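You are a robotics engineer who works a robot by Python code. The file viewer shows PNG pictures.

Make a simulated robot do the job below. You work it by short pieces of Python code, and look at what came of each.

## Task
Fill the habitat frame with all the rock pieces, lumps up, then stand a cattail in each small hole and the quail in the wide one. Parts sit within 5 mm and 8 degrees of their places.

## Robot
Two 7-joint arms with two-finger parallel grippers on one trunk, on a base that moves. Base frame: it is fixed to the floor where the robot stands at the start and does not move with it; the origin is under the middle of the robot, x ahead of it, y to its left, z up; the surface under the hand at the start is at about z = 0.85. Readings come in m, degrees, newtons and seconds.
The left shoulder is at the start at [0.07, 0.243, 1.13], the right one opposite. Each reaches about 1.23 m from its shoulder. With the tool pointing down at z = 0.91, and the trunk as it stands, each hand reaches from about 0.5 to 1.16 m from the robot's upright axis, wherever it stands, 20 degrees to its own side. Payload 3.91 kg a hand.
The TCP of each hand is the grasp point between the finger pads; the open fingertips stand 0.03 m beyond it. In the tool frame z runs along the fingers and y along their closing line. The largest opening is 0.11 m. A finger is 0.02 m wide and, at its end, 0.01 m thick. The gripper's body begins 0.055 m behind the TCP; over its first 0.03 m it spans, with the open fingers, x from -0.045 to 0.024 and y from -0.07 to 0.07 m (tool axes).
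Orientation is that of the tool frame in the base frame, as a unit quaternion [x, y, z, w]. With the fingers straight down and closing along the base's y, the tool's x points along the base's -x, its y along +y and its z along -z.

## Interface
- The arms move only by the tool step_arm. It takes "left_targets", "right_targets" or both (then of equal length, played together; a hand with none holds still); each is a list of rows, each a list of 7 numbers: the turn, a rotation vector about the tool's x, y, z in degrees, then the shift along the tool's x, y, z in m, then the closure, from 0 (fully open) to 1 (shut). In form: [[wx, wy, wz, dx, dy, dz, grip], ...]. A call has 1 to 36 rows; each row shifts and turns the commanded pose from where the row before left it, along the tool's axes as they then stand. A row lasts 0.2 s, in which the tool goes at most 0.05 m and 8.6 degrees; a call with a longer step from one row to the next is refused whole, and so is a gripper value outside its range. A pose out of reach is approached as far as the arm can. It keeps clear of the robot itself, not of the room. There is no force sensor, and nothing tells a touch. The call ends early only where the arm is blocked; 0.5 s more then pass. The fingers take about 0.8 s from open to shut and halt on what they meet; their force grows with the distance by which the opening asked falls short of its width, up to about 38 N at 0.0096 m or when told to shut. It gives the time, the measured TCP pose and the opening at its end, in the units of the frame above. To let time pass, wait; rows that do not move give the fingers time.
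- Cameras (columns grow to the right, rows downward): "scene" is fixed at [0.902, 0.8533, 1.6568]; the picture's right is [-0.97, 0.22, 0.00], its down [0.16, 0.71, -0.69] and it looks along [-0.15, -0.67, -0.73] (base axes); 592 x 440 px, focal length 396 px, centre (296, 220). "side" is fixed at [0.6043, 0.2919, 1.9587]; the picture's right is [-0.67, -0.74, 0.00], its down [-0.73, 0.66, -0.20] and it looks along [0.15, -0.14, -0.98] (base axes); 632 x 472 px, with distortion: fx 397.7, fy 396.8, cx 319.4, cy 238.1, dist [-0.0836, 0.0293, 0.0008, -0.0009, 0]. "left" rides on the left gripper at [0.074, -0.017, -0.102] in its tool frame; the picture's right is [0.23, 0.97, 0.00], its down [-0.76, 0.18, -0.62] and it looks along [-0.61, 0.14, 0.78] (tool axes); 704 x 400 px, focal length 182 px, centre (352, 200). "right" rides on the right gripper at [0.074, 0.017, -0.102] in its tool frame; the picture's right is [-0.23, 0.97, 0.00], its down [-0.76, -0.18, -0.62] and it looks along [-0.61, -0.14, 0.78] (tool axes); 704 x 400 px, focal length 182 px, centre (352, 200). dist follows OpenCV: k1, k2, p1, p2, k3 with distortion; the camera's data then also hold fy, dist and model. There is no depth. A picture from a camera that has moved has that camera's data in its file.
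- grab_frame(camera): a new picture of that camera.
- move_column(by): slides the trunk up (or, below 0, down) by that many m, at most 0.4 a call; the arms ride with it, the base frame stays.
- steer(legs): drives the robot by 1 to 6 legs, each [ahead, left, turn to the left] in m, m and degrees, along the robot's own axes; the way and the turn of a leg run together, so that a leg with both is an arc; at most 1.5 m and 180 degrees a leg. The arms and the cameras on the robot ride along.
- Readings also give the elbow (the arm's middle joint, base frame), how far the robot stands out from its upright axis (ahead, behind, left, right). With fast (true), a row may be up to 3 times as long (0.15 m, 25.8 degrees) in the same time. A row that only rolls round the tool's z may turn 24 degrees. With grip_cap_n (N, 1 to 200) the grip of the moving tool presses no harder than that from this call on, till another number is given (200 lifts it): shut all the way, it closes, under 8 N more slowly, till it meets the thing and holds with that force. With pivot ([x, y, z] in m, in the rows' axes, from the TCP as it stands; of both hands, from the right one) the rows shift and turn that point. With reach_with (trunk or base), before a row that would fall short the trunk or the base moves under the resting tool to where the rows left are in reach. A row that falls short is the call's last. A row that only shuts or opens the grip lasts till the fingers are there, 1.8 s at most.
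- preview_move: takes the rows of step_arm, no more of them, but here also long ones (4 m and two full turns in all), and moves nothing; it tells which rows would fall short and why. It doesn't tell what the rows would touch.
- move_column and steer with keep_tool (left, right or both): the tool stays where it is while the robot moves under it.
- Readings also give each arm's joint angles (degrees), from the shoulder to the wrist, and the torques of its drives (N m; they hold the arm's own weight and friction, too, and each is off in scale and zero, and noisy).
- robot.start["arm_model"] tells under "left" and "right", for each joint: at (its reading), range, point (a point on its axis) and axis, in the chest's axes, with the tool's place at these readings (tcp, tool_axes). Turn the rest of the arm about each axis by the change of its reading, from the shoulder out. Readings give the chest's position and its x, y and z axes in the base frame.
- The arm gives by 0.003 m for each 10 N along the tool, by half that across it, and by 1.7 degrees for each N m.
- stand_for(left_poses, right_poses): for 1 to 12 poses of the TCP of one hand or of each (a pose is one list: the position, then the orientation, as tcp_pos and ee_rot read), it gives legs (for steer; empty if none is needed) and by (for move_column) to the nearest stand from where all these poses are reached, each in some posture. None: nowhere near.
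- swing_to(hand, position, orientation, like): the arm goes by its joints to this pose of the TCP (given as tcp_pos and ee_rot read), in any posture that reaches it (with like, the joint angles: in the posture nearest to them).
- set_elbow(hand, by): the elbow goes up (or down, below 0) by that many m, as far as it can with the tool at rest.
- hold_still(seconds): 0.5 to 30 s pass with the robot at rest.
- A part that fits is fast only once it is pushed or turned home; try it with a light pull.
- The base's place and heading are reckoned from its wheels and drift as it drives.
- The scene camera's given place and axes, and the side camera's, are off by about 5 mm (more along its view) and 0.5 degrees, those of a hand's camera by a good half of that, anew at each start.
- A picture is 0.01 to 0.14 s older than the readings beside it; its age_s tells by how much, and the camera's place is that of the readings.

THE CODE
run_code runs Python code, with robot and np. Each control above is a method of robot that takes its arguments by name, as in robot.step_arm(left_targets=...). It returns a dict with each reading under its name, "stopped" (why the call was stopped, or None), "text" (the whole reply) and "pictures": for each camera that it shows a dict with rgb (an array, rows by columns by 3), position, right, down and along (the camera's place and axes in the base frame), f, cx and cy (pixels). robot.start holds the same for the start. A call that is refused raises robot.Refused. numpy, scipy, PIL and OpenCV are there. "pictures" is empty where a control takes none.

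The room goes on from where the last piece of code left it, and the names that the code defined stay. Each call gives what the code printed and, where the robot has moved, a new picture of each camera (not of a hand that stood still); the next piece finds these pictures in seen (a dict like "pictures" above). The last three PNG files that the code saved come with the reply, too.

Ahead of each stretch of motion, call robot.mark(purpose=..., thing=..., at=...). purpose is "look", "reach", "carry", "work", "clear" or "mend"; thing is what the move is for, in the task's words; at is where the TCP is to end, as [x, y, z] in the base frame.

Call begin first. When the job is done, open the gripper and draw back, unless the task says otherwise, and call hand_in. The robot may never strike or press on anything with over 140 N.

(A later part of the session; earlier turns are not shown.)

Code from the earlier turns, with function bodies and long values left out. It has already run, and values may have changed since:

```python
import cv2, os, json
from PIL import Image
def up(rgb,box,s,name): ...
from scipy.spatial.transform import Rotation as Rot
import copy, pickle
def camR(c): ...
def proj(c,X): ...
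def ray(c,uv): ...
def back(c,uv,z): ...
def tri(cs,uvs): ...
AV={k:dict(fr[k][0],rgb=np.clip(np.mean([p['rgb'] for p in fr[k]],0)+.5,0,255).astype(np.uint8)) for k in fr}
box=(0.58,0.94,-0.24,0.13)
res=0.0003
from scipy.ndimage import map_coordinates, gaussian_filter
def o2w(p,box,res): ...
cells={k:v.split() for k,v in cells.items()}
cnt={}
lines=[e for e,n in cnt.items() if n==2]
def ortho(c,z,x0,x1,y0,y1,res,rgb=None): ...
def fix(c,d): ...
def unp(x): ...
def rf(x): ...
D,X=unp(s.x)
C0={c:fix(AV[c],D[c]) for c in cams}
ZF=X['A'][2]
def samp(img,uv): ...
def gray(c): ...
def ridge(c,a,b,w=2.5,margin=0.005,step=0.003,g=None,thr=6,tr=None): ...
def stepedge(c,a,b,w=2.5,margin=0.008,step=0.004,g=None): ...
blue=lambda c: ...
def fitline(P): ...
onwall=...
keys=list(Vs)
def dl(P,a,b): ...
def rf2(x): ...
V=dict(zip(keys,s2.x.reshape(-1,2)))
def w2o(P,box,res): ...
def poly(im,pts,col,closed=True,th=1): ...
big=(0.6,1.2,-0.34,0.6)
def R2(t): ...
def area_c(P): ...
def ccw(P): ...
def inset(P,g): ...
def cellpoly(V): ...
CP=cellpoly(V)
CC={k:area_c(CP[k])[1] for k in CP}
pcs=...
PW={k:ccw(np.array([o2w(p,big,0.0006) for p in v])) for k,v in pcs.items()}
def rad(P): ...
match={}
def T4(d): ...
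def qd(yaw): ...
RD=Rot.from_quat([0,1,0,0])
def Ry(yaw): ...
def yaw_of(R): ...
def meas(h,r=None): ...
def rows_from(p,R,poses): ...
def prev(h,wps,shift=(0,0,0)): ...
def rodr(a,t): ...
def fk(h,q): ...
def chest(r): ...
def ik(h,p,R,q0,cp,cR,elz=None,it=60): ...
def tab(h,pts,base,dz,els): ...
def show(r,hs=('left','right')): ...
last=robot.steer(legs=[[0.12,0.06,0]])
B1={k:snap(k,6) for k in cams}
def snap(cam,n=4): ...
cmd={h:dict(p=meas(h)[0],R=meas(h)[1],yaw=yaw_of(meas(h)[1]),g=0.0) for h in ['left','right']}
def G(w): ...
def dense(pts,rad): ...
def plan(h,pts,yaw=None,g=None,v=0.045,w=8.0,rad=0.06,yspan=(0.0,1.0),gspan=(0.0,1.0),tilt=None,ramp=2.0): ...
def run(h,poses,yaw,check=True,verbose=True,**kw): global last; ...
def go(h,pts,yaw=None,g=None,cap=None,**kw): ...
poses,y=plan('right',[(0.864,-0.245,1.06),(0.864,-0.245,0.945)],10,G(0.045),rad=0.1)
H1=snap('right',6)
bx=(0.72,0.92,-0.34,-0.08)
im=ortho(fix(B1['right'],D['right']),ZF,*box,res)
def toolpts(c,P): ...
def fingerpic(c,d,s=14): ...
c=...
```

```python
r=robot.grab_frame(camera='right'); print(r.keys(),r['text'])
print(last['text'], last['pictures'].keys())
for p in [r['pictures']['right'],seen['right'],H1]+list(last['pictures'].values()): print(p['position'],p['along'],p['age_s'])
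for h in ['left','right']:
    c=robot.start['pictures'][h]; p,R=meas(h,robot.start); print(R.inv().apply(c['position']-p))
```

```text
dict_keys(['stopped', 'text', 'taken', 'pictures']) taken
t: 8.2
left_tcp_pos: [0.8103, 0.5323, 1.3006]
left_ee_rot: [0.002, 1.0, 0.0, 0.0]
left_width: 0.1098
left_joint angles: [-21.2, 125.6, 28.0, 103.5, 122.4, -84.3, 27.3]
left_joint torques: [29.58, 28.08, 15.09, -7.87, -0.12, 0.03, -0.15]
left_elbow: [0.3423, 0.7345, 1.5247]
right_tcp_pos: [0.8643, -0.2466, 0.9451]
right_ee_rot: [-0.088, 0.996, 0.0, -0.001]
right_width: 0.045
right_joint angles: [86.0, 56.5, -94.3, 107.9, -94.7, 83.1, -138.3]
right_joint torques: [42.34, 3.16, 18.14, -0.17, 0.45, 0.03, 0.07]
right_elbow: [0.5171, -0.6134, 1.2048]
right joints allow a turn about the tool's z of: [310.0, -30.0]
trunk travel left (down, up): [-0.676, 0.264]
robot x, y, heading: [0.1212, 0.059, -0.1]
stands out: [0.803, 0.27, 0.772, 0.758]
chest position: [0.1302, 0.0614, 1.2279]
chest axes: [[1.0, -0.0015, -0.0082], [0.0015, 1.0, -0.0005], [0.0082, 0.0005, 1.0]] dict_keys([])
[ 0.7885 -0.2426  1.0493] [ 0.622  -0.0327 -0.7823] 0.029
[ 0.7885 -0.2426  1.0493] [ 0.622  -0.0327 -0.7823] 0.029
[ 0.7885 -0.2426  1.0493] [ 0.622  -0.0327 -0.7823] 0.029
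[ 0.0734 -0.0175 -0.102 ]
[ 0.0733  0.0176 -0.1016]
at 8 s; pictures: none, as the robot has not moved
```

```python
last=robot.hold_still(seconds=0.5); show(last); print(last['chest position'],last['chest axes'])
c=snap('right',2); print(c['position'],c['along'],c['R'].inv().apply(c['position']-c['tcp']))
print(cv2.phaseCorrelate(gray(H1)[:170,420:],gray(c)[:170,420:]))
```

```text
t 8.7 stopped None
left [0.8104 0.5323 1.3006] yaw -0.23 zaxis [ 0.  0. -1.] w 0.1098 [-21.2, 125.6, 28.0, 103.5, 122.4, -84.3, 27.3] elbow [0.3423, 0.7345, 1.5247]
right [ 0.8643 -0.2467  0.9453] yaw 10.10 zaxis [-0.002  -0.0002 -1.    ] w 0.045 [86.0, 56.5, -94.3, 107.9, -94.7, 83.1, -138.3] elbow [0.5171, -0.6134, 1.2048]
[0.1302, 0.0614, 1.2279] [[1.0, -0.0015, -0.0082], [0.0015, 1.0, -0.0005], [0.0082, 0.0005, 1.0]]
[ 0.7885 -0.2426  1.0495] [ 0.622  -0.0327 -0.7823] [ 0.0741  0.0173 -0.104 ]
((-0.12203833387465579, -0.03367802533458075), 1.00119942761537)
at 9 s; pictures: scene, side
```

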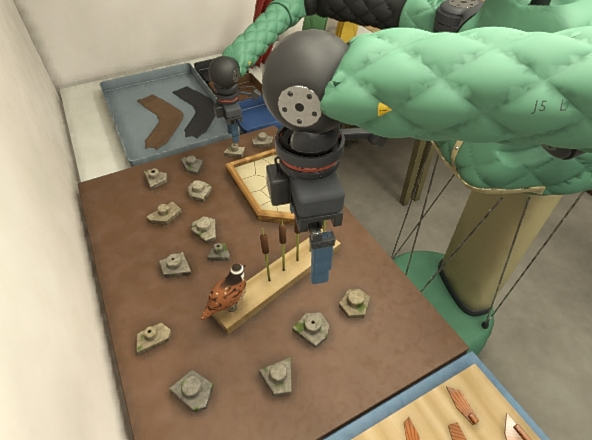

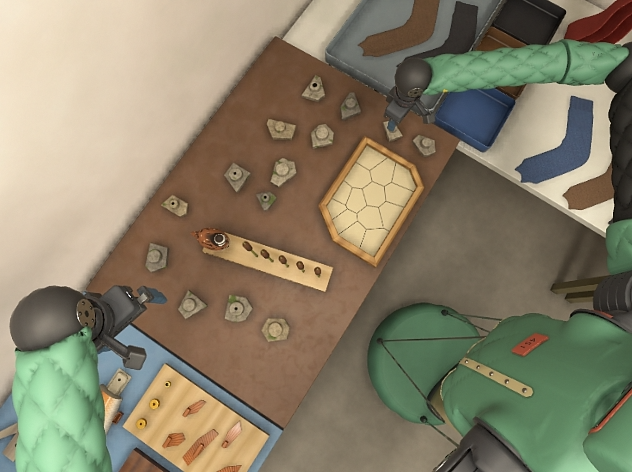

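```python
from scipy.spatial import ConvexHull
import time
RDm=RD.as_matrix()
def rv(v):
    t=np.sqrt(v[0]*v[0]+v[1]*v[1]+v[2]*v[2])
    return np.eye(3) if t<1e-12 else rodr(v/t,t)
MN={}
for h,sg in(('left',-1),('right',1)):
    Rm=np.array([[-.2275*sg,.9738,0],[-.7618,-.178*sg,-.6229],[-.6066,-.1417*sg,.7823]]); U_,_,Vt=np.linalg.svd(Rm); MN[h]=(np.array([.0736,.0173*sg,-.102]),U_@Vt)
par={};pri={}
def addp(n,v,s,mean=None): par[n]=np.array(v,float).ravel().copy(); pri[n]=(par[n].copy() if mean is None else np.array(mean,float).ravel(),np.broadcast_to(np.array(s,float),par[n].shape).copy())
dg=np.radians(1)
for c in('side','scene'): addp(c,D[c],[.4*dg]*3+[.005,.005,.009],np.zeros(6))
for c in('left','right'): addp(c,D[c],[.25*dg]*3+[.002,.002,.004],np.zeros(6))
addp('odo',[0,0,0],[.004,.004,.3*dg])
addp('V',[V[k] for k in keys],.004); KI={k:i for i,k in enumerate(keys)}
addp('ZF',[ZF],.01); addp('ZT',[.855],.01); addp('RH',[.012],.004); addp('TH',[.012],.004); addp('HL',[.0265],.004); addp('gap',[.001,.001],.001); addp('pad',[.01,.03],[.0005,.0003])
cellof={k:int(m[1]) for k,m in match.items()}
cord={k:(c if area_c(np.array([V[v] for v in c]))[0]>0 else c[::-1]) for k,c in cells.items()}
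cidx={k:np.array([KI[v] for v in c]) for k,c in cord.items()}
iswall={k:np.array([cnt[tuple(sorted((a,b)))]==1 for a,b in zip(c,c[1:]+c[:1])]) for k,c in cord.items()}
CC0={k:CC[k].copy() for k in CC}
_shc={}
def shape(c):
    Vv=par['V'].reshape(-1,2); P=Vv[cidx[c]]; key=(c,P.tobytes(),par['gap'].tobytes())
    if key not in _shc:
        if len(_shc)>3000: _shc.clear()
        g=np.where(iswall[c],par['gap'][1],par['gap'][0]); E=np.roll(P,-1,0)-P; N=np.stack([E[:,1],-E[:,0]],1); N/=np.linalg.norm(N,axis=1)[:,None]; d=(N*P).sum(1)-g
        N0,d0=np.roll(N,1,0),np.roll(d,1); det=N0[:,0]*N[:,1]-N0[:,1]*N[:,0]
        cc=area_c(P)[1]; _shc[key]=(np.stack([(d0*N[:,1]-d*N0[:,1])/det,(N0[:,0]*d-N[:,0]*d0)/det],1)-cc,cc)
    return _shc[key]
lum0=dict(a=((358,130),21),b=((132,269),30),c=((115,558),28),d=((266,712),30),e=((336,901),30),f=((676,217),29),g=((705,404),16),h=((860,348),32),i=((1001,173),25),j=((1135,336),31),k=((1285,119),22),l=((1356,311),24),m=((1420,555),18),n=((1491,721),24))
holeof=dict(k='hW',m='h2',f='h3',g='h4',a='h5',d='h6')
for k in pcs:
    th=np.radians(match[k][2]); cen=area_c(PW[k])[1]; addp('T'+k,[*cen,th],[.01,.01,.2])
    L=back(C0['side'],proj(C0['side'],np.r_[o2w(lum0[k][0],big,.0006),.866]),.881)[0,:2]
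    addp('L'+k,[*(R2(-th)@(L-cen)),lum0[k][1]*.0006*.98],[.004,.004,.002])
    if k in holeof: addp('O'+k,[*(R2(-th)@(X[holeof[k]][:2]-cen)),.0065 if k=='k' else .0037],[.004,.004,.001])
state={k:'T'+k for k in pcs}
pics={}
def addpic(id,c,odo=False,st=None):
    c=dict(c); c['id']=id; c['odo']=odo; c['st']=dict(state if st is None else st); c['obs']=None; h=c['name']
    if h in MN:
        Rc=camR(c); Rt2=Rot.from_matrix(Rc.T@MN[h][1]); Rt=Rt2*Rot.from_rotvec((Rt2.inv()*c['R']).as_rotvec()*.4)
        c['Rt']=Rt.as_matrix(); c['pt']=.5*(c['tcp']+c['position']-Rt.apply(MN[h][0])); addp('d'+id,np.zeros(6),[.1*dg]*3+[.0007]*3)
    c['Rc']=camR(c); c['img']=np.stack([gaussian_filter(c['rgb'][...,i].astype(float),.5) for i in range(3)],-1); pics[id]=c; return c
def toolpose(c):
    d=par['d'+c['id']]; R=rv(d[:3])@c['Rt']; p=c['pt']+d[3:]
    if c['odo']: o=par['odo']; Rz=rv(np.array([0,0,o[2]])); R=Rz@R; p=Rz@p+np.r_[o[:2],0]
    return p,R
def campose(c):
    h=c['name']; d=par[h]
    if h in MN:
        p,R=toolpose(c); R0=MN[h][1]@R.T; return p+R@MN[h][0]+R0.T@d[3:],rv(d[:3])@R0
    return c['position']+c['Rc'].T@d[3:],rv(d[:3])@c['Rc']
def cam(c):
    p,R=campose(c); o=dict(c); o['position']=p; o['right'],o['down'],o['along']=R; return o
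def piecepose(s,c=None,tp=None):
    v=par[s]; ct,st_=np.cos(v[2]),np.sin(v[2]); Rz=np.array([[ct,-st_,0],[st_,ct,0],[0,0,1]])
    if s[0]=='T': return np.array([v[0],v[1],par['ZT'][0]]),Rz
    if s[0]=='F': return np.array([v[0],v[1],par['ZF'][0]]),Rz
    p,R=toolpose(c) if tp is None else tp; F=R@RDm.T
    return p+F@np.array([v[0],v[1],v[3]]),F@rv(np.array([v[4],v[5],0]))@Rz
NR=32; RING=np.stack([np.cos(np.arange(NR)*2*np.pi/NR),np.sin(np.arange(NR)*2*np.pi/NR)],1)
def localpts(k):
    P=shape(cellof[k])[0]; n=len(P); L=par['L'+k]; out=np.zeros((2*n+2*NR,3)); out[:n,:2]=P; out[:n,2]=par['TH'][0]; out[n:2*n,:2]=P
    out[2*n:2*n+NR,:2]=L[:2]+L[2]*RING; out[2*n:,2]=par['HL'][0]
    if k in holeof: O=par['O'+k]; out[2*n+NR:,:2]=O[:2]+O[2]*RING
    return out
def gpts(c,g):
    if g=='V':
        Vv=par['V'].reshape(-1,2); n=len(Vv); o=np.zeros((2*n,3)); o[:n,:2]=Vv; o[n:,:2]=Vv; o[:,2]=par['ZF'][0]; o[n:,2]+=par['RH'][0]; return o
    p,R=piecepose(c['st'][g],c); return p+localpts(g)@R.T
def hull(P): return ConvexHull(P).equations
def boxpts(x0,x1,y0,y1,z0,z1): return np.array([(x,y,z) for x in(x0,x1) for y in(y0,y1) for z in(z0,z1)])
corn=['c6','c1','c2','c3','c4','c5']
extra_occ={}
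for i in range(5):
    b=[X['k%d'%(i+1)]+(0.002,0.003,0)][0]; extra_occ['cs%d'%i]=b+boxpts(-.006,.006,-.006,.006,0,.19); extra_occ['ch%d'%i]=b+boxpts(-.014,.014,-.014,.014,.095,.17)
extra_occ['q']=np.array([.945,.362,0])+boxpts(-.07,.07,-.036,.036,.88,1.0)@rv(np.array([0,0,.52])).T
def occluders(c):
    o={k:hull(v) for k,v in extra_occ.items()}
    for k in c['st']:
        P=gpts(c,k); n=len(cidx[cellof[k]]); o[k]=hull(P[:2*n]); r=P[2*n:2*n+NR:2]; dn=(P[n]-P[0])/par['TH'][0]*(par['HL'][0]-par['TH'][0]); o['l'+k]=hull(np.r_[r,r+dn])
    Vv=gpts(c,'V'); n=len(keys)
    for a,b in zip(corn,corn[1:]+corn[:1]):
        q=Vv[[KI[a],KI[b],KI[a]+n,KI[b]+n]]; d=q[1]-q[0]; nn=np.array([-d[1],d[0],0])/np.linalg.norm(d); o['w'+a]=hull(np.r_[q,q+nn*.016])
    if c['name'] in MN:
        p,R=toolpose(c); w=c['w']/2
        for sg in(-1,1):
            o['f%d'%sg]=hull(p+boxpts(-.011,.011,sg*(w-.001),sg*(w+.011),-.06,.031)@R.T); o['g%d'%sg]=hull(p+boxpts(-.012,.012,sg*w,sg*(w+.018),-.06,.008)@R.T)
    return o
def blocked(Cp,P,occ,skip=()):
    d=P-Cp; L=np.linalg.norm(d,axis=1); out=np.zeros(len(P),bool)
    for k,E in occ.items():
        if k in skip: continue
        a=d@E[:,:3].T; b=E[:,:3]@Cp+E[:,3]
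        with np.errstate(divide='ignore',invalid='ignore'): t=-b/a
        tin=np.where(a<0,t,-9).max(1); tout=np.where(a>0,t,9).min(1)
        out|=(tin<tout)&(tin<1-.0008/L)&(tout>0)
    return out
def inview(c,u,m):
    H,W=c['rgb'].shape[:2]; ok=(u[:,0]>m)&(u[:,0]<W-m)&(u[:,1]>m)&(u[:,1]<H-m)
    if c['name'] in MN:
        x=u[:,0] if c['name']=='right' else 704-u[:,0]; lim=np.where(x<520,np.interp(x,[190,215,520],[290,243,199]),np.interp(x,[520,525,620,704],[199,255,360,400]))
        ok&=u[:,1]<lim-m-2
    for x0,y0,x1,y1 in c.get('mask',[]): ok&=~((u[:,0]>x0)&(u[:,0]<x1)&(u[:,1]>y0)&(u[:,1]<y1))
    return ok
def extract(c,w=2.0,groups=None,lumpw=None):
    cc=cam(c); Cp=cc['position']; occ=occluders(c); Rc=camR(cc); ob={}
    for g in (['V']+list(c['st']) if groups is None else groups):
        P=gpts(c,g); E=[]   # i,j,mode,skip,weight
        if g=='V':
            n=len(keys); E+=[(KI[a],KI[b],'ridge',(),1.) for a,b in lines]
            for a,b in zip(corn,corn[1:]+corn[:1]):
                i,j=KI[a],KI[b]; d=P[j]-P[i]; nn=np.array([d[1],-d[0],0])/np.linalg.norm(d); vis=(Cp-P[i])@nn
                E+=[(i,j,'floor',('w'+a,),.7,n)] if vis>0 else []
                E+=[(i+n,j+n,'rimtop',('w'+a,),.7,-n)] if vis>0 else [(i+n,j+n,'abs',('w'+a,),.7)]
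        else:
            n=len(cidx[cellof[g]])
            for i in range(n):
                j=(i+1)%n; d=P[j]-P[i]; nn=np.array([d[1],-d[0],0]); vis=(Cp-P[i])@nn>0
                E.append((i,j,'in' if (vis or c['st'][g][0] in 'TF') else 'abs',(g,),1.))
                if vis and c['st'][g][0]!='F': E.append((i+n,j+n,'chroma' if c['st'][g][0]=='T' else 'abs',(g,),.4,-n))
            E+=[(2*n+i,2*n+(i+1)%NR,'lump',(g,'l'+g),.35) for i in range(NR)]
            if g in holeof: E+=[(2*n+NR+i,2*n+NR+(i+1)%NR,'hole',(g,'l'+g),.5) for i in range(0,NR,2)]
        S=[]
        for e in E:
            i,j=e[:2]; a,b=P[i],P[j]
            if min((a-Cp)@Rc[2],(b-Cp)@Rc[2])<.02: continue
            ua,ub=proj(cc,np.array([a,b])); Lp=np.linalg.norm(ub-ua)
            if len(e)>5:
                uo=proj(cc,(P[i+e[5]]+P[j+e[5]])/2); 
                if abs(dl(uo,ua,ub))<3.2: continue
            if e[2] in('lump','hole'):
                st_=max(1,int(round(2.5/max(Lp,1e-3)))) if e[2]=='lump' else 1
                if i%st_ or (e[2]=='hole' and Lp<.45): continue
                ts=np.array([.5])
            else:
                mg=max(2.2,.0025*Lp/np.linalg.norm(b-a))
                if Lp<2*mg+.5: continue
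                ts=np.linspace(mg/Lp,1-mg/Lp,int(np.clip((Lp-2*mg)/3+1,1,14))) if Lp>2*mg+3 else np.array([.5])
            for t in ts: S.append((e,a+(b-a)*t,(b-a)/np.linalg.norm(b-a)))
        if not S: continue
        Q=np.array([s[1] for s in S]); Td=np.array([s[2] for s in S]); u=proj(cc,Q); tt=proj(cc,Q+Td*1e-4)-u; tt/=np.linalg.norm(tt,axis=1)[:,None]; nn=np.stack([-tt[:,1],tt[:,0]],1)
        ok=inview(c,u,w+2)
        if not ok.any(): continue
        dep=(Q-Cp)@Rc[2]; sk=np.array([s[0][3] for s in S]+[None],dtype=object)[:-1]
        for key in set(s[0][3] for s in S):
            m=np.array([s[0][3]==key for s in S])&ok
            if not m.any(): continue
            idx=np.where(m)[0]; bl=blocked(Cp,Q[m],occ,key)
            far={k:v for k,v in occ.items() if g=='V' or len(k)>1 and k[0]!='w' or c['st'].get(k,'T')[0]=='H'}
            for off in(-2.2,2.2):
                d=ray(cc,u[m]+off*nn[m]); bl|=blocked(Cp,Cp+d*dep[m,None],far,key)
            ok[idx[bl]]=False
        ss=np.arange(-w-1.5,w+1.51,.25); o=[]
        for q in np.where(ok)[0]:
            e=S[q][0]; mode=e[2]; al=np.array([-1,0,1.])*(.4 if mode=='hole' else 1)
            pts=u[q]+ss[:,None,None]*nn[q]+al[None,:,None]*tt[q]
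            pr=cv2.remap(c['img'].astype(np.float32) if 'f32' not in c and c.update(f32=c['img'].astype(np.float32)) else c['f32'],(pts[...,0]-.5).astype(np.float32),(pts[...,1]-.5).astype(np.float32),cv2.INTER_CUBIC).mean(1)
            y=pr@np.array([.3,.5,.2])
            if mode=='ridge':
                l,r_=y[:3].mean(),y[-3:].mean(); dk=np.linspace(l,r_,len(y))-y
                if min(l,r_)<115 or abs(l-r_)>25 or dk.max()<7: continue
                wt=np.clip(dk-.4*dk.max(),0,None); m=(wt*ss).sum()/wt.sum()
            else:
                s2=ss[2:-2]; dv=pr[4:]-pr[:-4]; dy=y[4:]-y[:-4]
                # +nn points out of a ccw polygon seen from above
                gr={'in':-dy,'lump':-dy,'hole':dy,'abs':np.linalg.norm(dv,axis=1)/1.7,'chroma':2.5*(dv[:,0]*.85-dv[:,1]),'floor':dv[:,2],'rimtop':-dy}[mode]
                sc=gr*np.exp(-.5*(s2/(w*1.1))**2); im=int(np.argmax(sc))
                while 0<im<len(gr)-1 and max(gr[im-1],gr[im+1])>gr[im]: im+=1 if gr[im+1]>gr[im-1] else -1
                if im in(0,len(gr)-1) or gr[im]<(4 if mode in('lump','chroma') else 6): continue
                lo=hi=im
                while lo>0 and gr[lo-1]>.65*gr[im] and gr[lo-1]<=gr[lo]: lo-=1
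                while hi<len(gr)-1 and gr[hi+1]>.65*gr[im] and gr[hi+1]<=gr[hi]: hi+=1
                wt=gr[lo:hi+1]-.65*gr[im]; m=(wt*s2[lo:hi+1]).sum()/wt.sum()
            if abs(m)>w+.3: continue
            uv=u[q]+m*nn[q]; d=ray(cc,uv)[0]@Rc.T; o.append((e[0],e[1],d[0],d[1],e[4],uv[0],uv[1]))
        if o: o=np.array(o); ob[g]=(o[:,0].astype(int),o[:,1].astype(int),np.c_[o[:,2:4],np.ones(len(o))],o[:,4],o[:,5:7])
    if groups is None or c['obs'] is None: c['obs']=ob
    else:
        for g in groups: c['obs'].pop(g,None)
        c['obs'].update(ob)
    return ob
def gres(c,g,Cp,Rc):
    i,j,d,wt,_=c['obs'][g]; Y=(gpts(c,g)-Cp)@Rc.T; a,b=Y[i],Y[j]
    n0=a[:,1]*b[:,2]-a[:,2]*b[:,1]; n1=a[:,2]*b[:,0]-a[:,0]*b[:,2]; n2=a[:,0]*b[:,1]-a[:,1]*b[:,0]
    return c['f']*(n0*d[:,0]+n1*d[:,1]+n2)/np.hypot(n0,n1)*wt/.35
def deps(c,g):
    s={c['name'],'d'+c['id'],'V'}|({'odo'} if c['odo'] else set())
    if g=='V': return s|{'ZF','RH'}
    st=c['st'][g]; return s|{st,'L'+g,'O'+g,'TH','HL','gap',{'T':'ZT','F':'ZF','H':''}[st[0]]}
fing={'right':[(.045,-1,1,(294+397/14,159+125/14)),(.045,-1,-1,(294+490/14,159+392/14)),(.045,1,1,(359+265/14,146+147/14)),(.11,-1,1,(255+440/14,167+122/14)),(.11,-1,-1,(255+571/14,167+362/14)),(.11,1,1,(402+247/14,137+145/14)),(.11,1,-1,(402+244/14,137+455/14))],
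'left':[(.1098,-1,1,(248+470/14,138+105/14)),(.1098,-1,-1,(248+470/14,138+410/14)),(.1098,1,1,(395+357/14,168+103/14)),(.1098,1,-1,(395+222/14,168+345/14))]}
def fres(h):
    d=par[h]; R=rv(d[:3])@MN[h][1]; p=MN[h][0]+MN[h][1].T@d[3:]
    Y=(np.array([(sx*par['pad'][0],sy*w/2,par['pad'][1]) for w,sy,sx,_ in fing[h]])-p)@R.T
    return ((181.6*Y[:,:2]/Y[:,2:]+(352,200)-np.array([f[3] for f in fing[h]]))/.35).ravel()
def wres():
    Vv=par['V'].reshape(-1,2); return np.array([dl(Vv[KI[k]],Vv[KI[a]],Vv[KI[b]])/3e-5 for k,(a,b) in onwall.items()]+list((Vv[KI['b10']]-Vv[KI['c5']])/.002))
extra_terms=[]
def solve(ids,free,iters=4,groups=None):
    terms=[]
    for id in ids:
        c=pics[id]
        for g in c['obs']:
            if groups is None or g in groups: terms.append((c,g,deps(c,g)))
    oth=[(lambda h=h:fres(h),{h,'pad'}) for h in MN if h in free]+([(wres,{'V'})] if 'V' in free else [])+[t for t in extra_terms if t[1]&set(free)]
    off=np.cumsum([0]+[len(par[n]) for n in free]); N=off[-1]
    def ev(sel):
        cp={}; out=[]
        for t in sel:
            if t<len(terms):
                c,g,_=terms[t]
                if c['id'] not in cp: cp[c['id']]=campose(c)
                out.append(gres(c,g,*cp[c['id']]))
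            else: out.append(oth[t-len(terms)][0]())
        return out
    dp=[t[2] for t in terms]+[o[1] for o in oth]
    for it in range(iters):
        r0=ev(range(len(dp))); ro=np.cumsum([0]+[len(r) for r in r0]); J=np.zeros((ro[-1],N))
        for n,o in zip(free,off):
            sel0=[t for t in range(len(dp)) if n in dp[t]]
            for q in range(len(par[n])):
                sel=sel0 if n!='V' else [t for t in sel0 if t>=len(terms) or terms[t][1]=='V' or q//2 in cidx[cellof[terms[t][1]]]]
                v=par[n][q]; par[n][q]=v+1e-6
                for t,r in zip(sel,ev(sel)): J[ro[t]:ro[t+1],o+q]=(r-r0[t])/1e-6
                par[n][q]=v
        r=np.concatenate(r0); ps=np.concatenate([pri[n][1] for n in free]); pe=np.concatenate([par[n]-pri[n][0] for n in free]); dx=np.zeros(N); rob=np.arange(len(r))<ro[len(terms)]
        for k in range(6):
            e=r+J@dx; w=np.where(rob,.4/(1+(e/(1.5 if k>0 else 4))**2),1)
            Hh=J.T@(J*w[:,None])+np.diag(1/ps**2); dx=-np.linalg.solve(Hh,J.T@(w*r)+pe/ps**2)
        for n,o in zip(free,off): par[n]+=dx[o:o+len(par[n])]
    sd=np.sqrt(np.diag(np.linalg.inv(Hh)))
    return {n:sd[o:o+len(par[n])] for n,o in zip(free,off)},np.median(np.abs(e[rob]))*.35
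def overlay(c,box=None,s=4,name='a.png',dots=True,groups=None):
    H,W=c['rgb'].shape[:2]; x0,y0,x1,y1=box or (0,0,W,H); cc=cam(c); Rc=camR(cc)
    im=cv2.resize(np.ascontiguousarray(c['rgb'][y0:y1,x0:x1]),None,fx=s,fy=s,interpolation=cv2.INTER_CUBIC); im=(255*(im/255.)**.8).astype(np.uint8)
    tf=lambda P:(proj(cc,P)-(x0,y0))*s-.5
    for g in groups or ['V']+list(c['st']):
        P=gpts(c,g)
        if g!='V' and ((P-cc['position'])@Rc[2]).min()<.02: continue
        if g=='V':
            for i,j in [(KI[a],KI[b]) for a,b in lines]+[(KI[a]+len(keys),KI[b]+len(keys)) for a,b in zip(corn,corn[1:]+corn[:1])]:
                if ((P[[i,j]]-cc['position'])@Rc[2]).min()>.02: poly(im,tf(P[[i,j]]),(0,90,255),False)
        else:
            n=len(cidx[cellof[g]]); poly(im,tf(P[:n]),(255,0,0)); poly(im,tf(P[2*n:2*n+NR]),(255,0,255))
            if g in holeof: poly(im,tf(P[2*n+NR:]),(255,255,0))
        if dots and c['obs'] and g in c['obs']:
            for uv in c['obs'][g][4]: cv2.circle(im,tuple(np.round(((uv-(x0,y0))*s-.5)*16).astype(int).tolist()),24,(0,255,0),-1,cv2.LINE_AA,4)
    if name: Image.fromarray(im).save(name)
    return im
addpic('side',AV['side'])['mask']=[(140,316,252,400)]
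addpic('side1',B1['side'])['mask']=[(0,0,632,285),(255,0,632,472)]
addpic('scene',AV['scene']); addpic('l0',AV['left'],True); addpic('r0',AV['right'],True); addpic('l1',B1['left']); addpic('r1',B1['right']); addpic('r2',H1)
t0=time.time()
for id in pics: ob=extract(pics[id],3.0 if id=='r2' else 2.0); print(id,{g:len(o[0]) for g,o in ob.items()})
print(time.time()-t0)
overlay(pics['r2'],(230,0,704,280),3,'a.png'); overlay(pics['side'],(130,50,460,370),4,'b.png')
```

```text
side {'V': 129, 'a': 28, 'b': 36, 'c': 36, 'd': 33, 'e': 38, 'f': 39, 'g': 22, 'h': 37, 'i': 32, 'j': 34, 'k': 30, 'l': 29, 'm': 23, 'n': 26}
side1 {'c': 39, 'd': 40}
scene {'V': 99, 'a': 37, 'b': 42, 'c': 39, 'd': 39, 'e': 36, 'f': 36, 'g': 18, 'h': 32, 'i': 31, 'j': 27, 'k': 25, 'l': 23, 'm': 15, 'n': 13}
l0 {'V': 205, 'b': 7, 'c': 37, 'd': 43, 'e': 70, 'h': 23, 'i': 21, 'j': 50, 'k': 44, 'l': 43, 'm': 21}
r0 {'V': 127, 'a': 6, 'c': 36, 'd': 19, 'e': 71, 'h': 3, 'j': 17, 'l': 7, 'm': 19, 'n': 27}
l1 {'V': 103, 'a': 16, 'b': 30, 'c': 41, 'd': 59, 'e': 8, 'f': 19, 'g': 22, 'h': 44, 'i': 36, 'j': 48, 'k': 49, 'l': 44, 'm': 2}
r1 {'V': 129, 'a': 19, 'b': 7, 'c': 56, 'd': 48, 'e': 3, 'g': 13, 'h': 18, 'i': 23, 'j': 25, 'k': 17, 'l': 23, 'm': 22, 'n': 30}
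r2 {'V': 132, 'a': 10, 'f': 65, 'g': 27, 'h': 64, 'm': 93, 'n': 52}
2.5821657180786133
at 9 s; pictures: a.png, b.png
```

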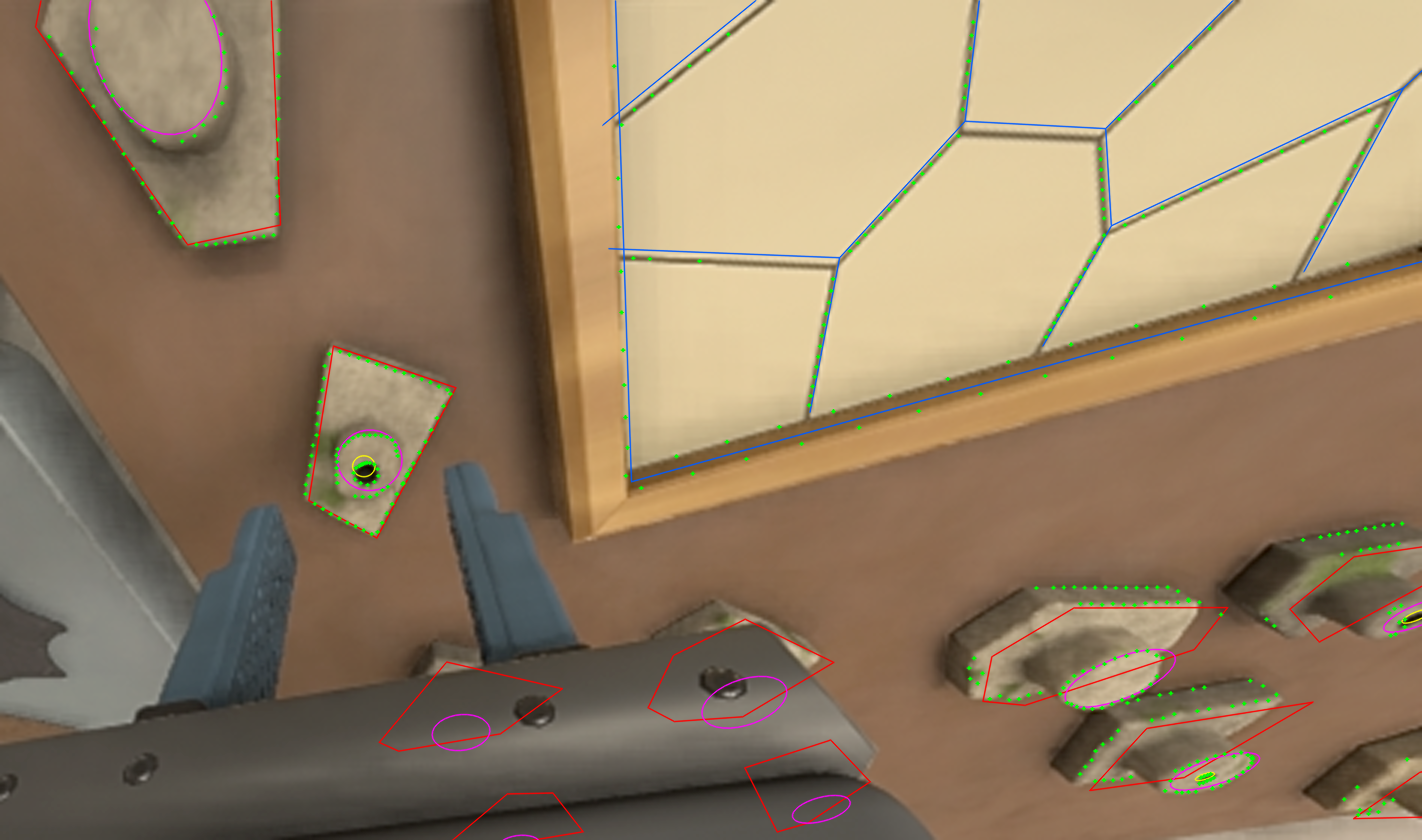

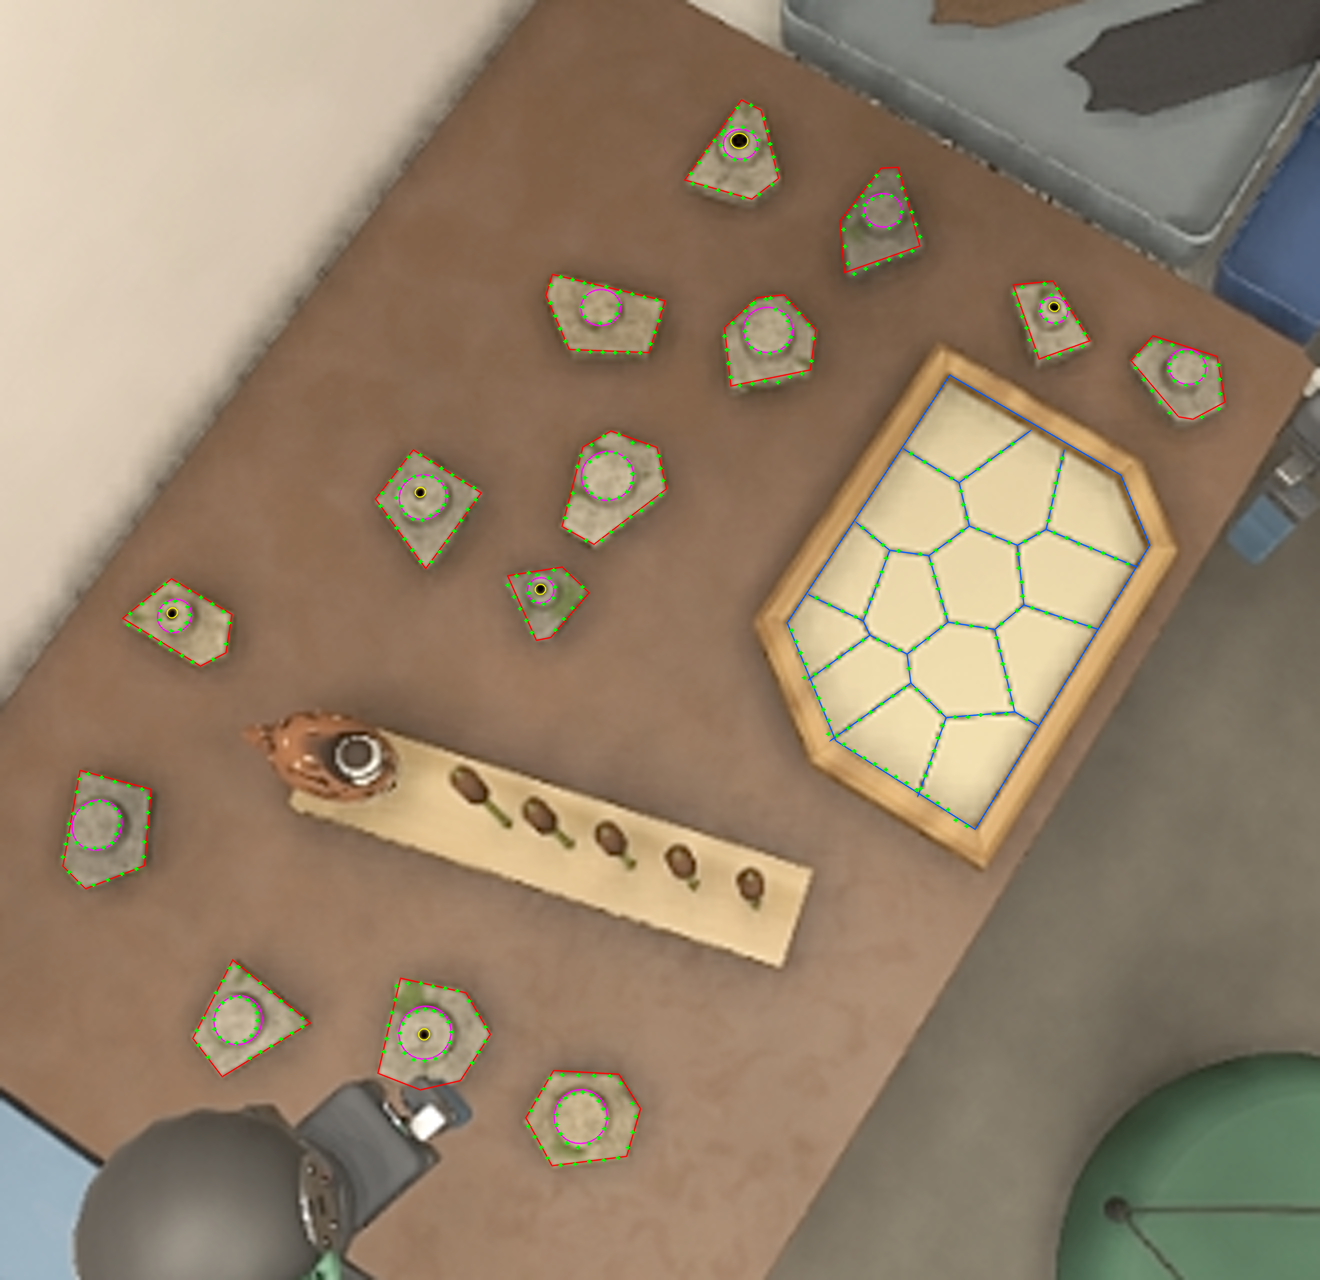

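```python
def allfree(ids):
    f=['side','scene','left','right','odo','V','ZF','ZT','RH','TH','HL','gap','pad']+['d'+i for i in ids if 'd'+i in par]+['L'+k for k in pcs]+['O'+k for k in holeof]
    return f+sorted(set(s for i in ids for s in pics[i]['st'].values()))
def report(sd):
    for n in['side','scene','left','right']: print(n,np.degrees(par[n][:3]).round(2),(par[n][3:]*1e3).round(1),'sd',np.degrees(sd[n][:3]).round(2),(sd[n][3:]*1e3).round(1))
    for n in['odo','ZF','ZT','RH','TH','HL','gap','pad']: print(n,(par[n]*1e3).round(2),(sd[n]*1e3).round(2))
t0=time.time(); ids=list(pics)
for it in range(4):
    sd,e=solve(ids,allfree(ids),2); print(e,time.time()-t0)
    for id in ids: extract(pics[id],2.5 if it<2 and id=='r2' else 1.5)
sd,e=solve(ids,allfree(ids),2); report(sd)
for i in ids:
    if 'd'+i in par: print(i,np.degrees(par['d'+i][:3]).round(2),(par['d'+i][3:]*1e3).round(1))
overlay(pics['r2'],(230,0,704,280),3,'a.png'); overlay(pics['r0'],(280,10,660,240),4,'b.png'); overlay(pics['l0'],(0,0,400,240),4,'c.png')
```

```text
0.09906789283564875 0.7986886501312256
0.0960385067998516 3.9646222591400146
0.09456776757873805 6.935692548751831
0.09234833511124853 10.231034994125366
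side [ 0.47 -0.11  0.04] [ 0.5 -2.9 -3.1] sd [0.12 0.12 0.07] [2.3 2.4 1. ]
scene [-0.1   0.4   0.17] [ 4.6 -2.3 -3. ] sd [0.06 0.08 0.07] [1.5 1.3 1.3]
left [ 0.07 -0.04 -0.01] [-0.1 -0.3  4.7] sd [0.09 0.08 0.07] [0.3 0.3 0.4]
right [ 0.14 -0.29 -0.03] [-1.  -0.4 -1.6] sd [0.07 0.07 0.07] [0.2 0.3 0.4]
odo [ 0.08  0.22 -0.65] [0.79 1.19 1.34]
ZF [862.28] [0.73]
ZT [848.33] [0.8]
RH [12.14] [0.26]
TH [12.57] [0.23]
HL [32.56] [0.32]
gap [0.89 0.74] [0.06 0.2 ]
pad [ 9.39 29.98] [0.1 0.3]
l0 [ 0.02 -0.06 -0.05] [-0.3 -0.2 -0.2]
r0 [ 0.   -0.06 -0.01] [0.3 0.2 0.3]
l1 [-0.02  0.06  0.06] [-0. -0. -0.]
r1 [-0.   -0.01  0.03] [-0.3 -0.3  0.2]
r2 [ 0.09  0.05 -0.07] [-1.1  0.5 -0.4]
at 9 s; pictures: a.png, b.png, c.png
```

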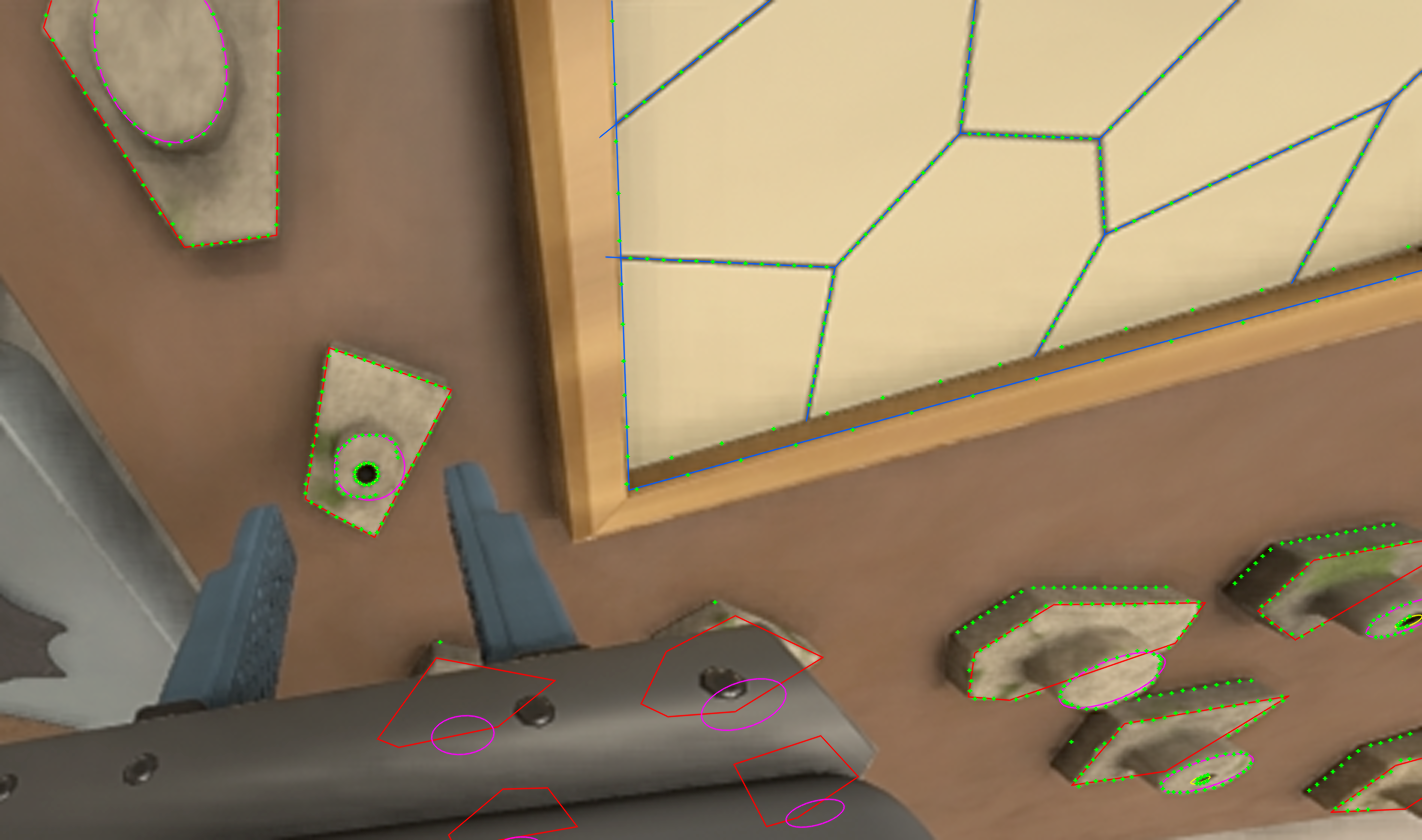

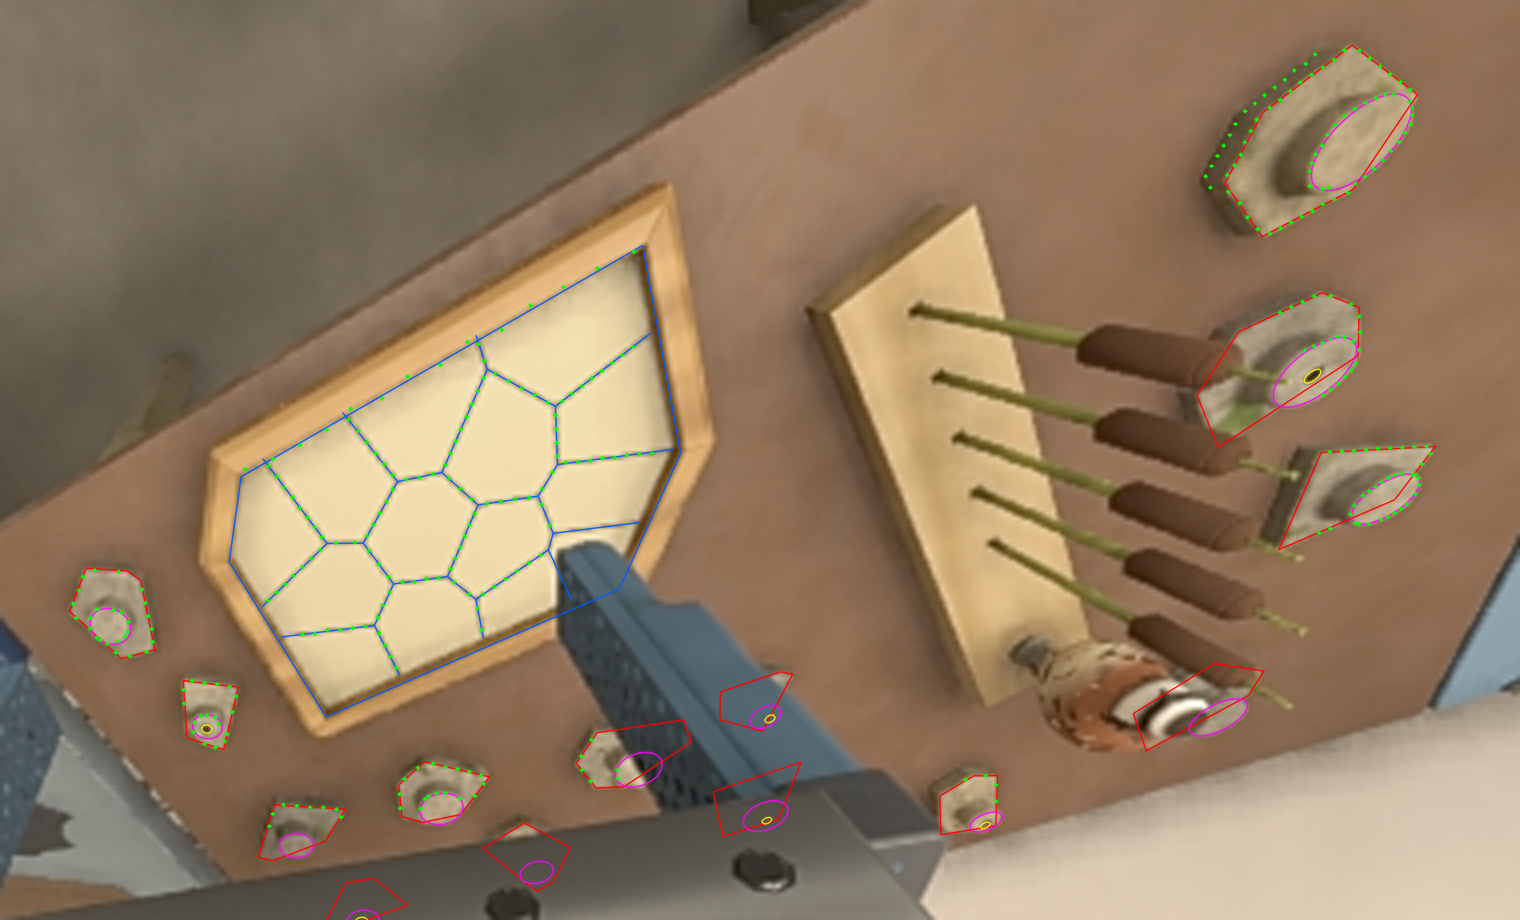

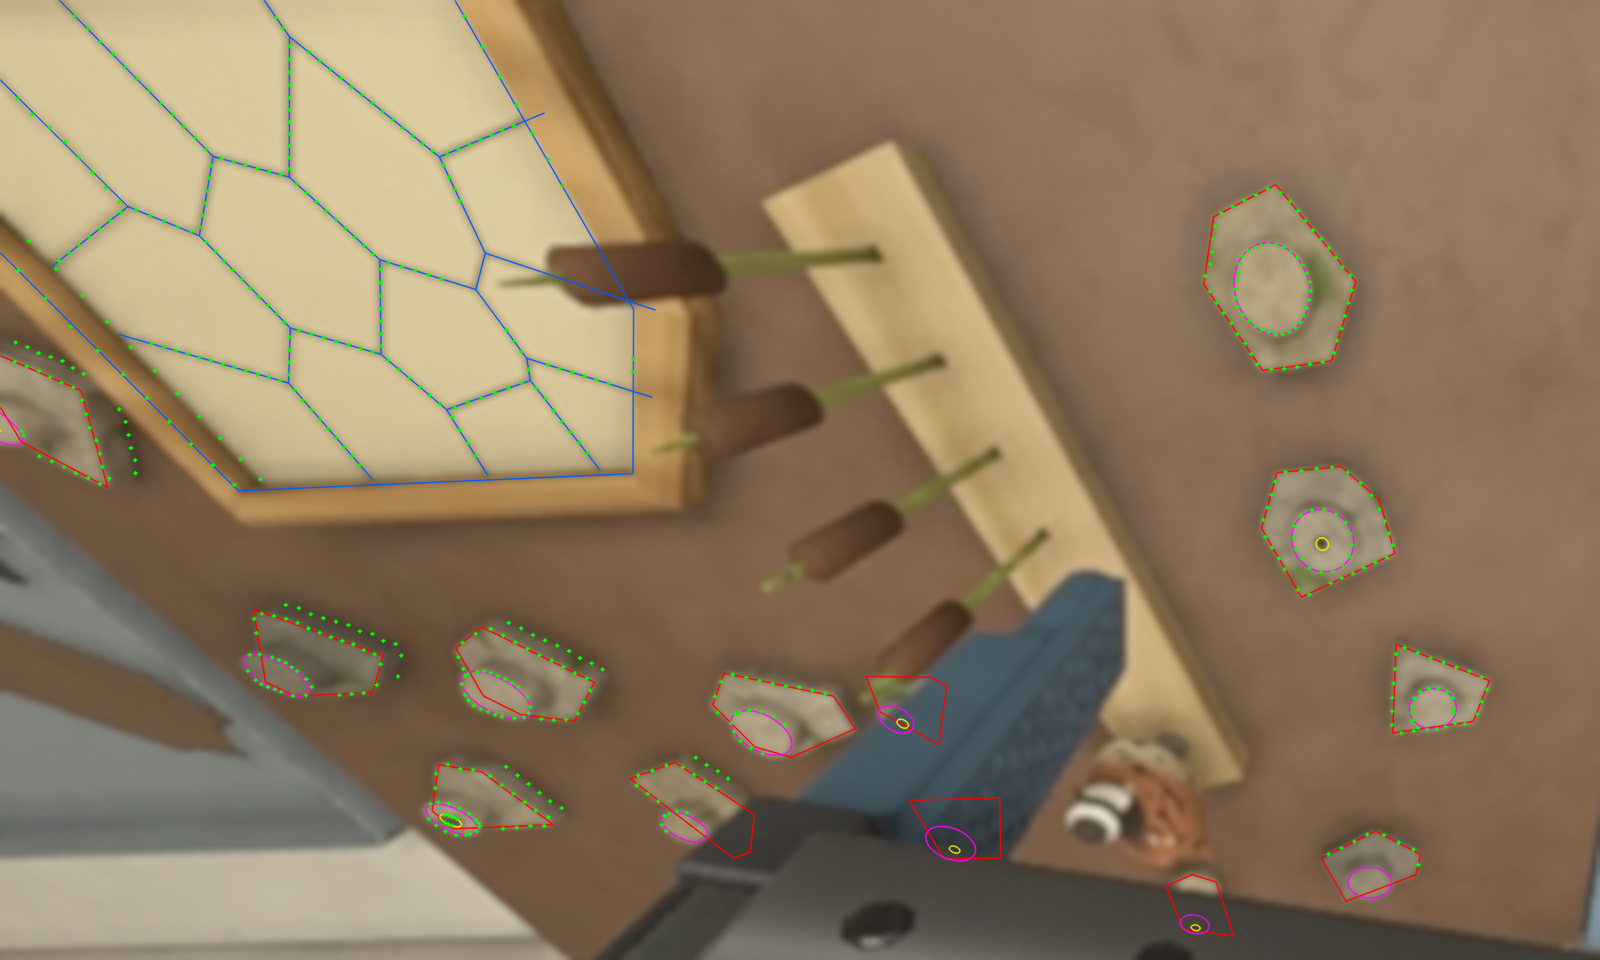

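```python
def lumpw(k,s=None):
    p,R=piecepose(s or state[k]); return (p+R@np.r_[par['L'+k][:2],0])[:2]
def lumpcell(k): return shape(cellof[k])[1]+par['L'+k][:2]
for k in pcs: print(k,cellof[k],par['T'+k][:2],np.degrees(par['T'+k][2]).round(1),'lump',(par['L'+k]*1e3).round(1),lumpw(k),'->',lumpcell(k),'hole',(par['O'+k]*1e3).round(1) if k in holeof else '')
# symmetric alternative for e
def cost(ids,g): return np.sqrt(np.mean(np.concatenate([gres(pics[i],g,*campose(pics[i]))[pics[i]['obs'][g][3]==1] for i in ids if g in pics[i]['obs']])**2))*.35
sv=copy.deepcopy(par),copy.deepcopy(pri); ii=['side','scene','l0','r0']; print('e',cost(ii,'e'))
par['Te'][2]+=np.pi; pri['Te'][0][2]+=np.pi; par['Le'][:2]*=-1
for it in range(3):
    for i in ii: extract(pics[i],2.5,['e'])
    solve(ii,['Te','Le'],2,['e'])
print('e flipped',cost(ii,'e'))
par.update(sv[0]); pri.update(sv[1])
for i in ii: extract(pics[i],1.5,['e'])
def room(k,yaw,placed,op=0.004):
    c=lumpcell(k); r=par['L'+k][2]; out=.05
    for o in placed:
        q=np.abs(R2(-np.radians(yaw))@(lumpcell(o)-c)); dx=max(q[0]-.01,0); dy=max(q[1]-(r+op+.01),r-q[1],0)
        out=min(out,np.hypot(dx,dy)-par['L'+o][2])
    return out
for k in pcs: print(k,[int(1000*room(k,y,[o for o in pcs if o!=k])) for y in range(0,180,15)])
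```

```text
a 11 [1.1168 0.385 ] 292.8 lump [ 0.3  0.2 12. ] [1.1171 0.3848] -> [0.7555 0.0541] hole [1.1 4.3 3.7]
b 7 [1.0349 0.5203] 106.6 lump [ 0.3  0.2 17.6] [1.0346 0.5205] -> [ 0.7105 -0.1129] hole 
c 10 [0.8642 0.5307] 175.6 lump [ 0.2  0.8 15.8] [0.864  0.5299] -> [0.7082 0.0612] hole 
d 3 [0.7698 0.44  ] 22.9 lump [ 0.2  0.6 17.8] [0.7697 0.4406] -> [ 0.8249 -0.0661] hole [ 1.6 -0.   3.6]
e 13 [0.658  0.3992] 84.9 lump [-0.3  0.1 17.8] [0.6579 0.3989] -> [ 0.7541 -0.0633] hole 
f 4 [1.0667 0.1963] 269.6 lump [-0.1 -0.8 18. ] [1.0659 0.1964] -> [ 0.8434 -0.1337] hole [-2.   4.8  3.8]
g 1 [0.9533 0.1784] 261.4 lump [ 0.3  0.7 10.9] [0.954 0.178] -> [0.7994 0.049 ] hole [-3.7  2.7  3.6]
h 5 [0.9855 0.0861] 182.9 lump [-1.3  0.3 18.3] [0.9868 0.0859] -> [ 0.7848 -0.1306] hole 
i 9 [1.0926 0.002 ] 107.5 lump [ 0.2 -0.8 15. ] [1.0933 0.0025] -> [0.6583 0.0319] hole 
j 14 [ 0.993  -0.0753] 271.4 lump [ 0.1  0.8 18.3] [ 0.9938 -0.0755] -> [ 0.7127 -0.0055] hole 
k 8 [ 1.1242 -0.1645] 180.4 lump [-0.1  0.5 15.3] [ 1.1243 -0.1649] -> [ 0.6824 -0.0547] hole [-1.4  2.2  6.2]
l 6 [ 1.0091 -0.2057] 128.9 lump [ 0.3  0.6 15.3] [ 1.0085 -0.2058] -> [ 0.7354 -0.1616] hole 
m 2 [ 0.8657 -0.2458] 48.1 lump [ 0.1  1.3 11.6] [ 0.8648 -0.2448] -> [0.8188 0.0027] hole [ 0.5 -0.9  3.9]
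n 12 [ 0.7651 -0.2859] 53.6 lump [ 0.4 -0.4 14.1] [ 0.7657 -0.2859] -> [ 0.777  -0.0125] hole 
e 0.26264662099132297
e flipped 0.9296428757243661
a [21, 18, 11, 6, 4, 5, 5, 4, 7, 12, 18, 22]
b [7, 6, 7, 6, 9, 15, 23, 17, 15, 16, 15, 12]
c [18, 17, 15, 8, 4, 5, 5, 4, 9, 11, 12, 17]
d [18, 20, 18, 20, 20, 19, 21, 19, 21, 24, 25, 20]
e [8, 13, 20, 20, 19, 19, 21, 17, 12, 8, 9, 8]
f [18, 20, 18, 13, 7, 7, 8, 6, 9, 16, 24, 20]
g [11, 13, 13, 7, 5, 6, 6, 5, 7, 12, 18, 13]
h [22, 22, 21, 13, 8, 7, 8, 6, 9, 9, 10, 16]
i [24, 20, 17, 17, 18, 17, 12, 11, 13, 11, 12, 17]
j [11, 17, 17, 17, 17, 17, 17, 15, 10, 8, 10, 8]
k [10, 15, 17, 16, 18, 23, 20, 14, 9, 8, 10, 8]
l [6, 6, 7, 6, 8, 13, 10, 9, 10, 9, 9, 11]
m [11, 13, 13, 11, 10, 4, 2, 4, 4, 3, 6, 12]
n [8, 11, 17, 18, 12, 6, 3, 4, 4, 3, 7, 8]
at 9 s; pictures: none, as the robot has not moved
```

```python
def truepose(id):
    p,R=toolpose(pics[id]); return p,Rot.from_matrix(R)
def ZG(): return par['ZT'][0]+par['TH'][0]+0.0045+0.03
def grasp(h,k,id):
    p,R=truepose(id); c=cmd[h]; tgt=np.r_[lumpw(k),ZG()]; dlt=tgt-p
    robot.mark(purpose='reach',thing='rock piece',at=[float(v) for v in tgt])
    end=c['p']+dlt; print('shift mm',(dlt*1e3).round(1))
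    poses,y=plan(h,[end+(0,0,0.022),end],None,G(2*par['L'+k][2]+0.012),v=0.022,rad=0.012,ramp=1.5)
    poses+=[poses[-1],(poses[-1][0],poses[-1][1],1.0)]
    run(h,poses,y,grip_cap_n=20)
    print('lump dia',2*par['L'+k][2])
grasp('right','m','r2')
c=snap('right'); addpic('r3',c); overlay(pics['r3'],(250,60,480,240),6,'a.png',groups=['m','V'])
```

```text
shift mm [  1.8   1.3 -50.4]
right 6 rows t=10.7 pos [ 0.8651 -0.2446  0.8982] err mm [-0.7 -0.9  3.6] rot err [-0.11 -0.01 -0.13] w 0.0227 q [82.7, 55.5, -95.3, 106.5, -97.7, 80.1, -138.2] elbow [0.5216, -0.607, 1.1833]
lump dia 0.023216924160353345
at 11 s; pictures: scene, right, side, a.png
```

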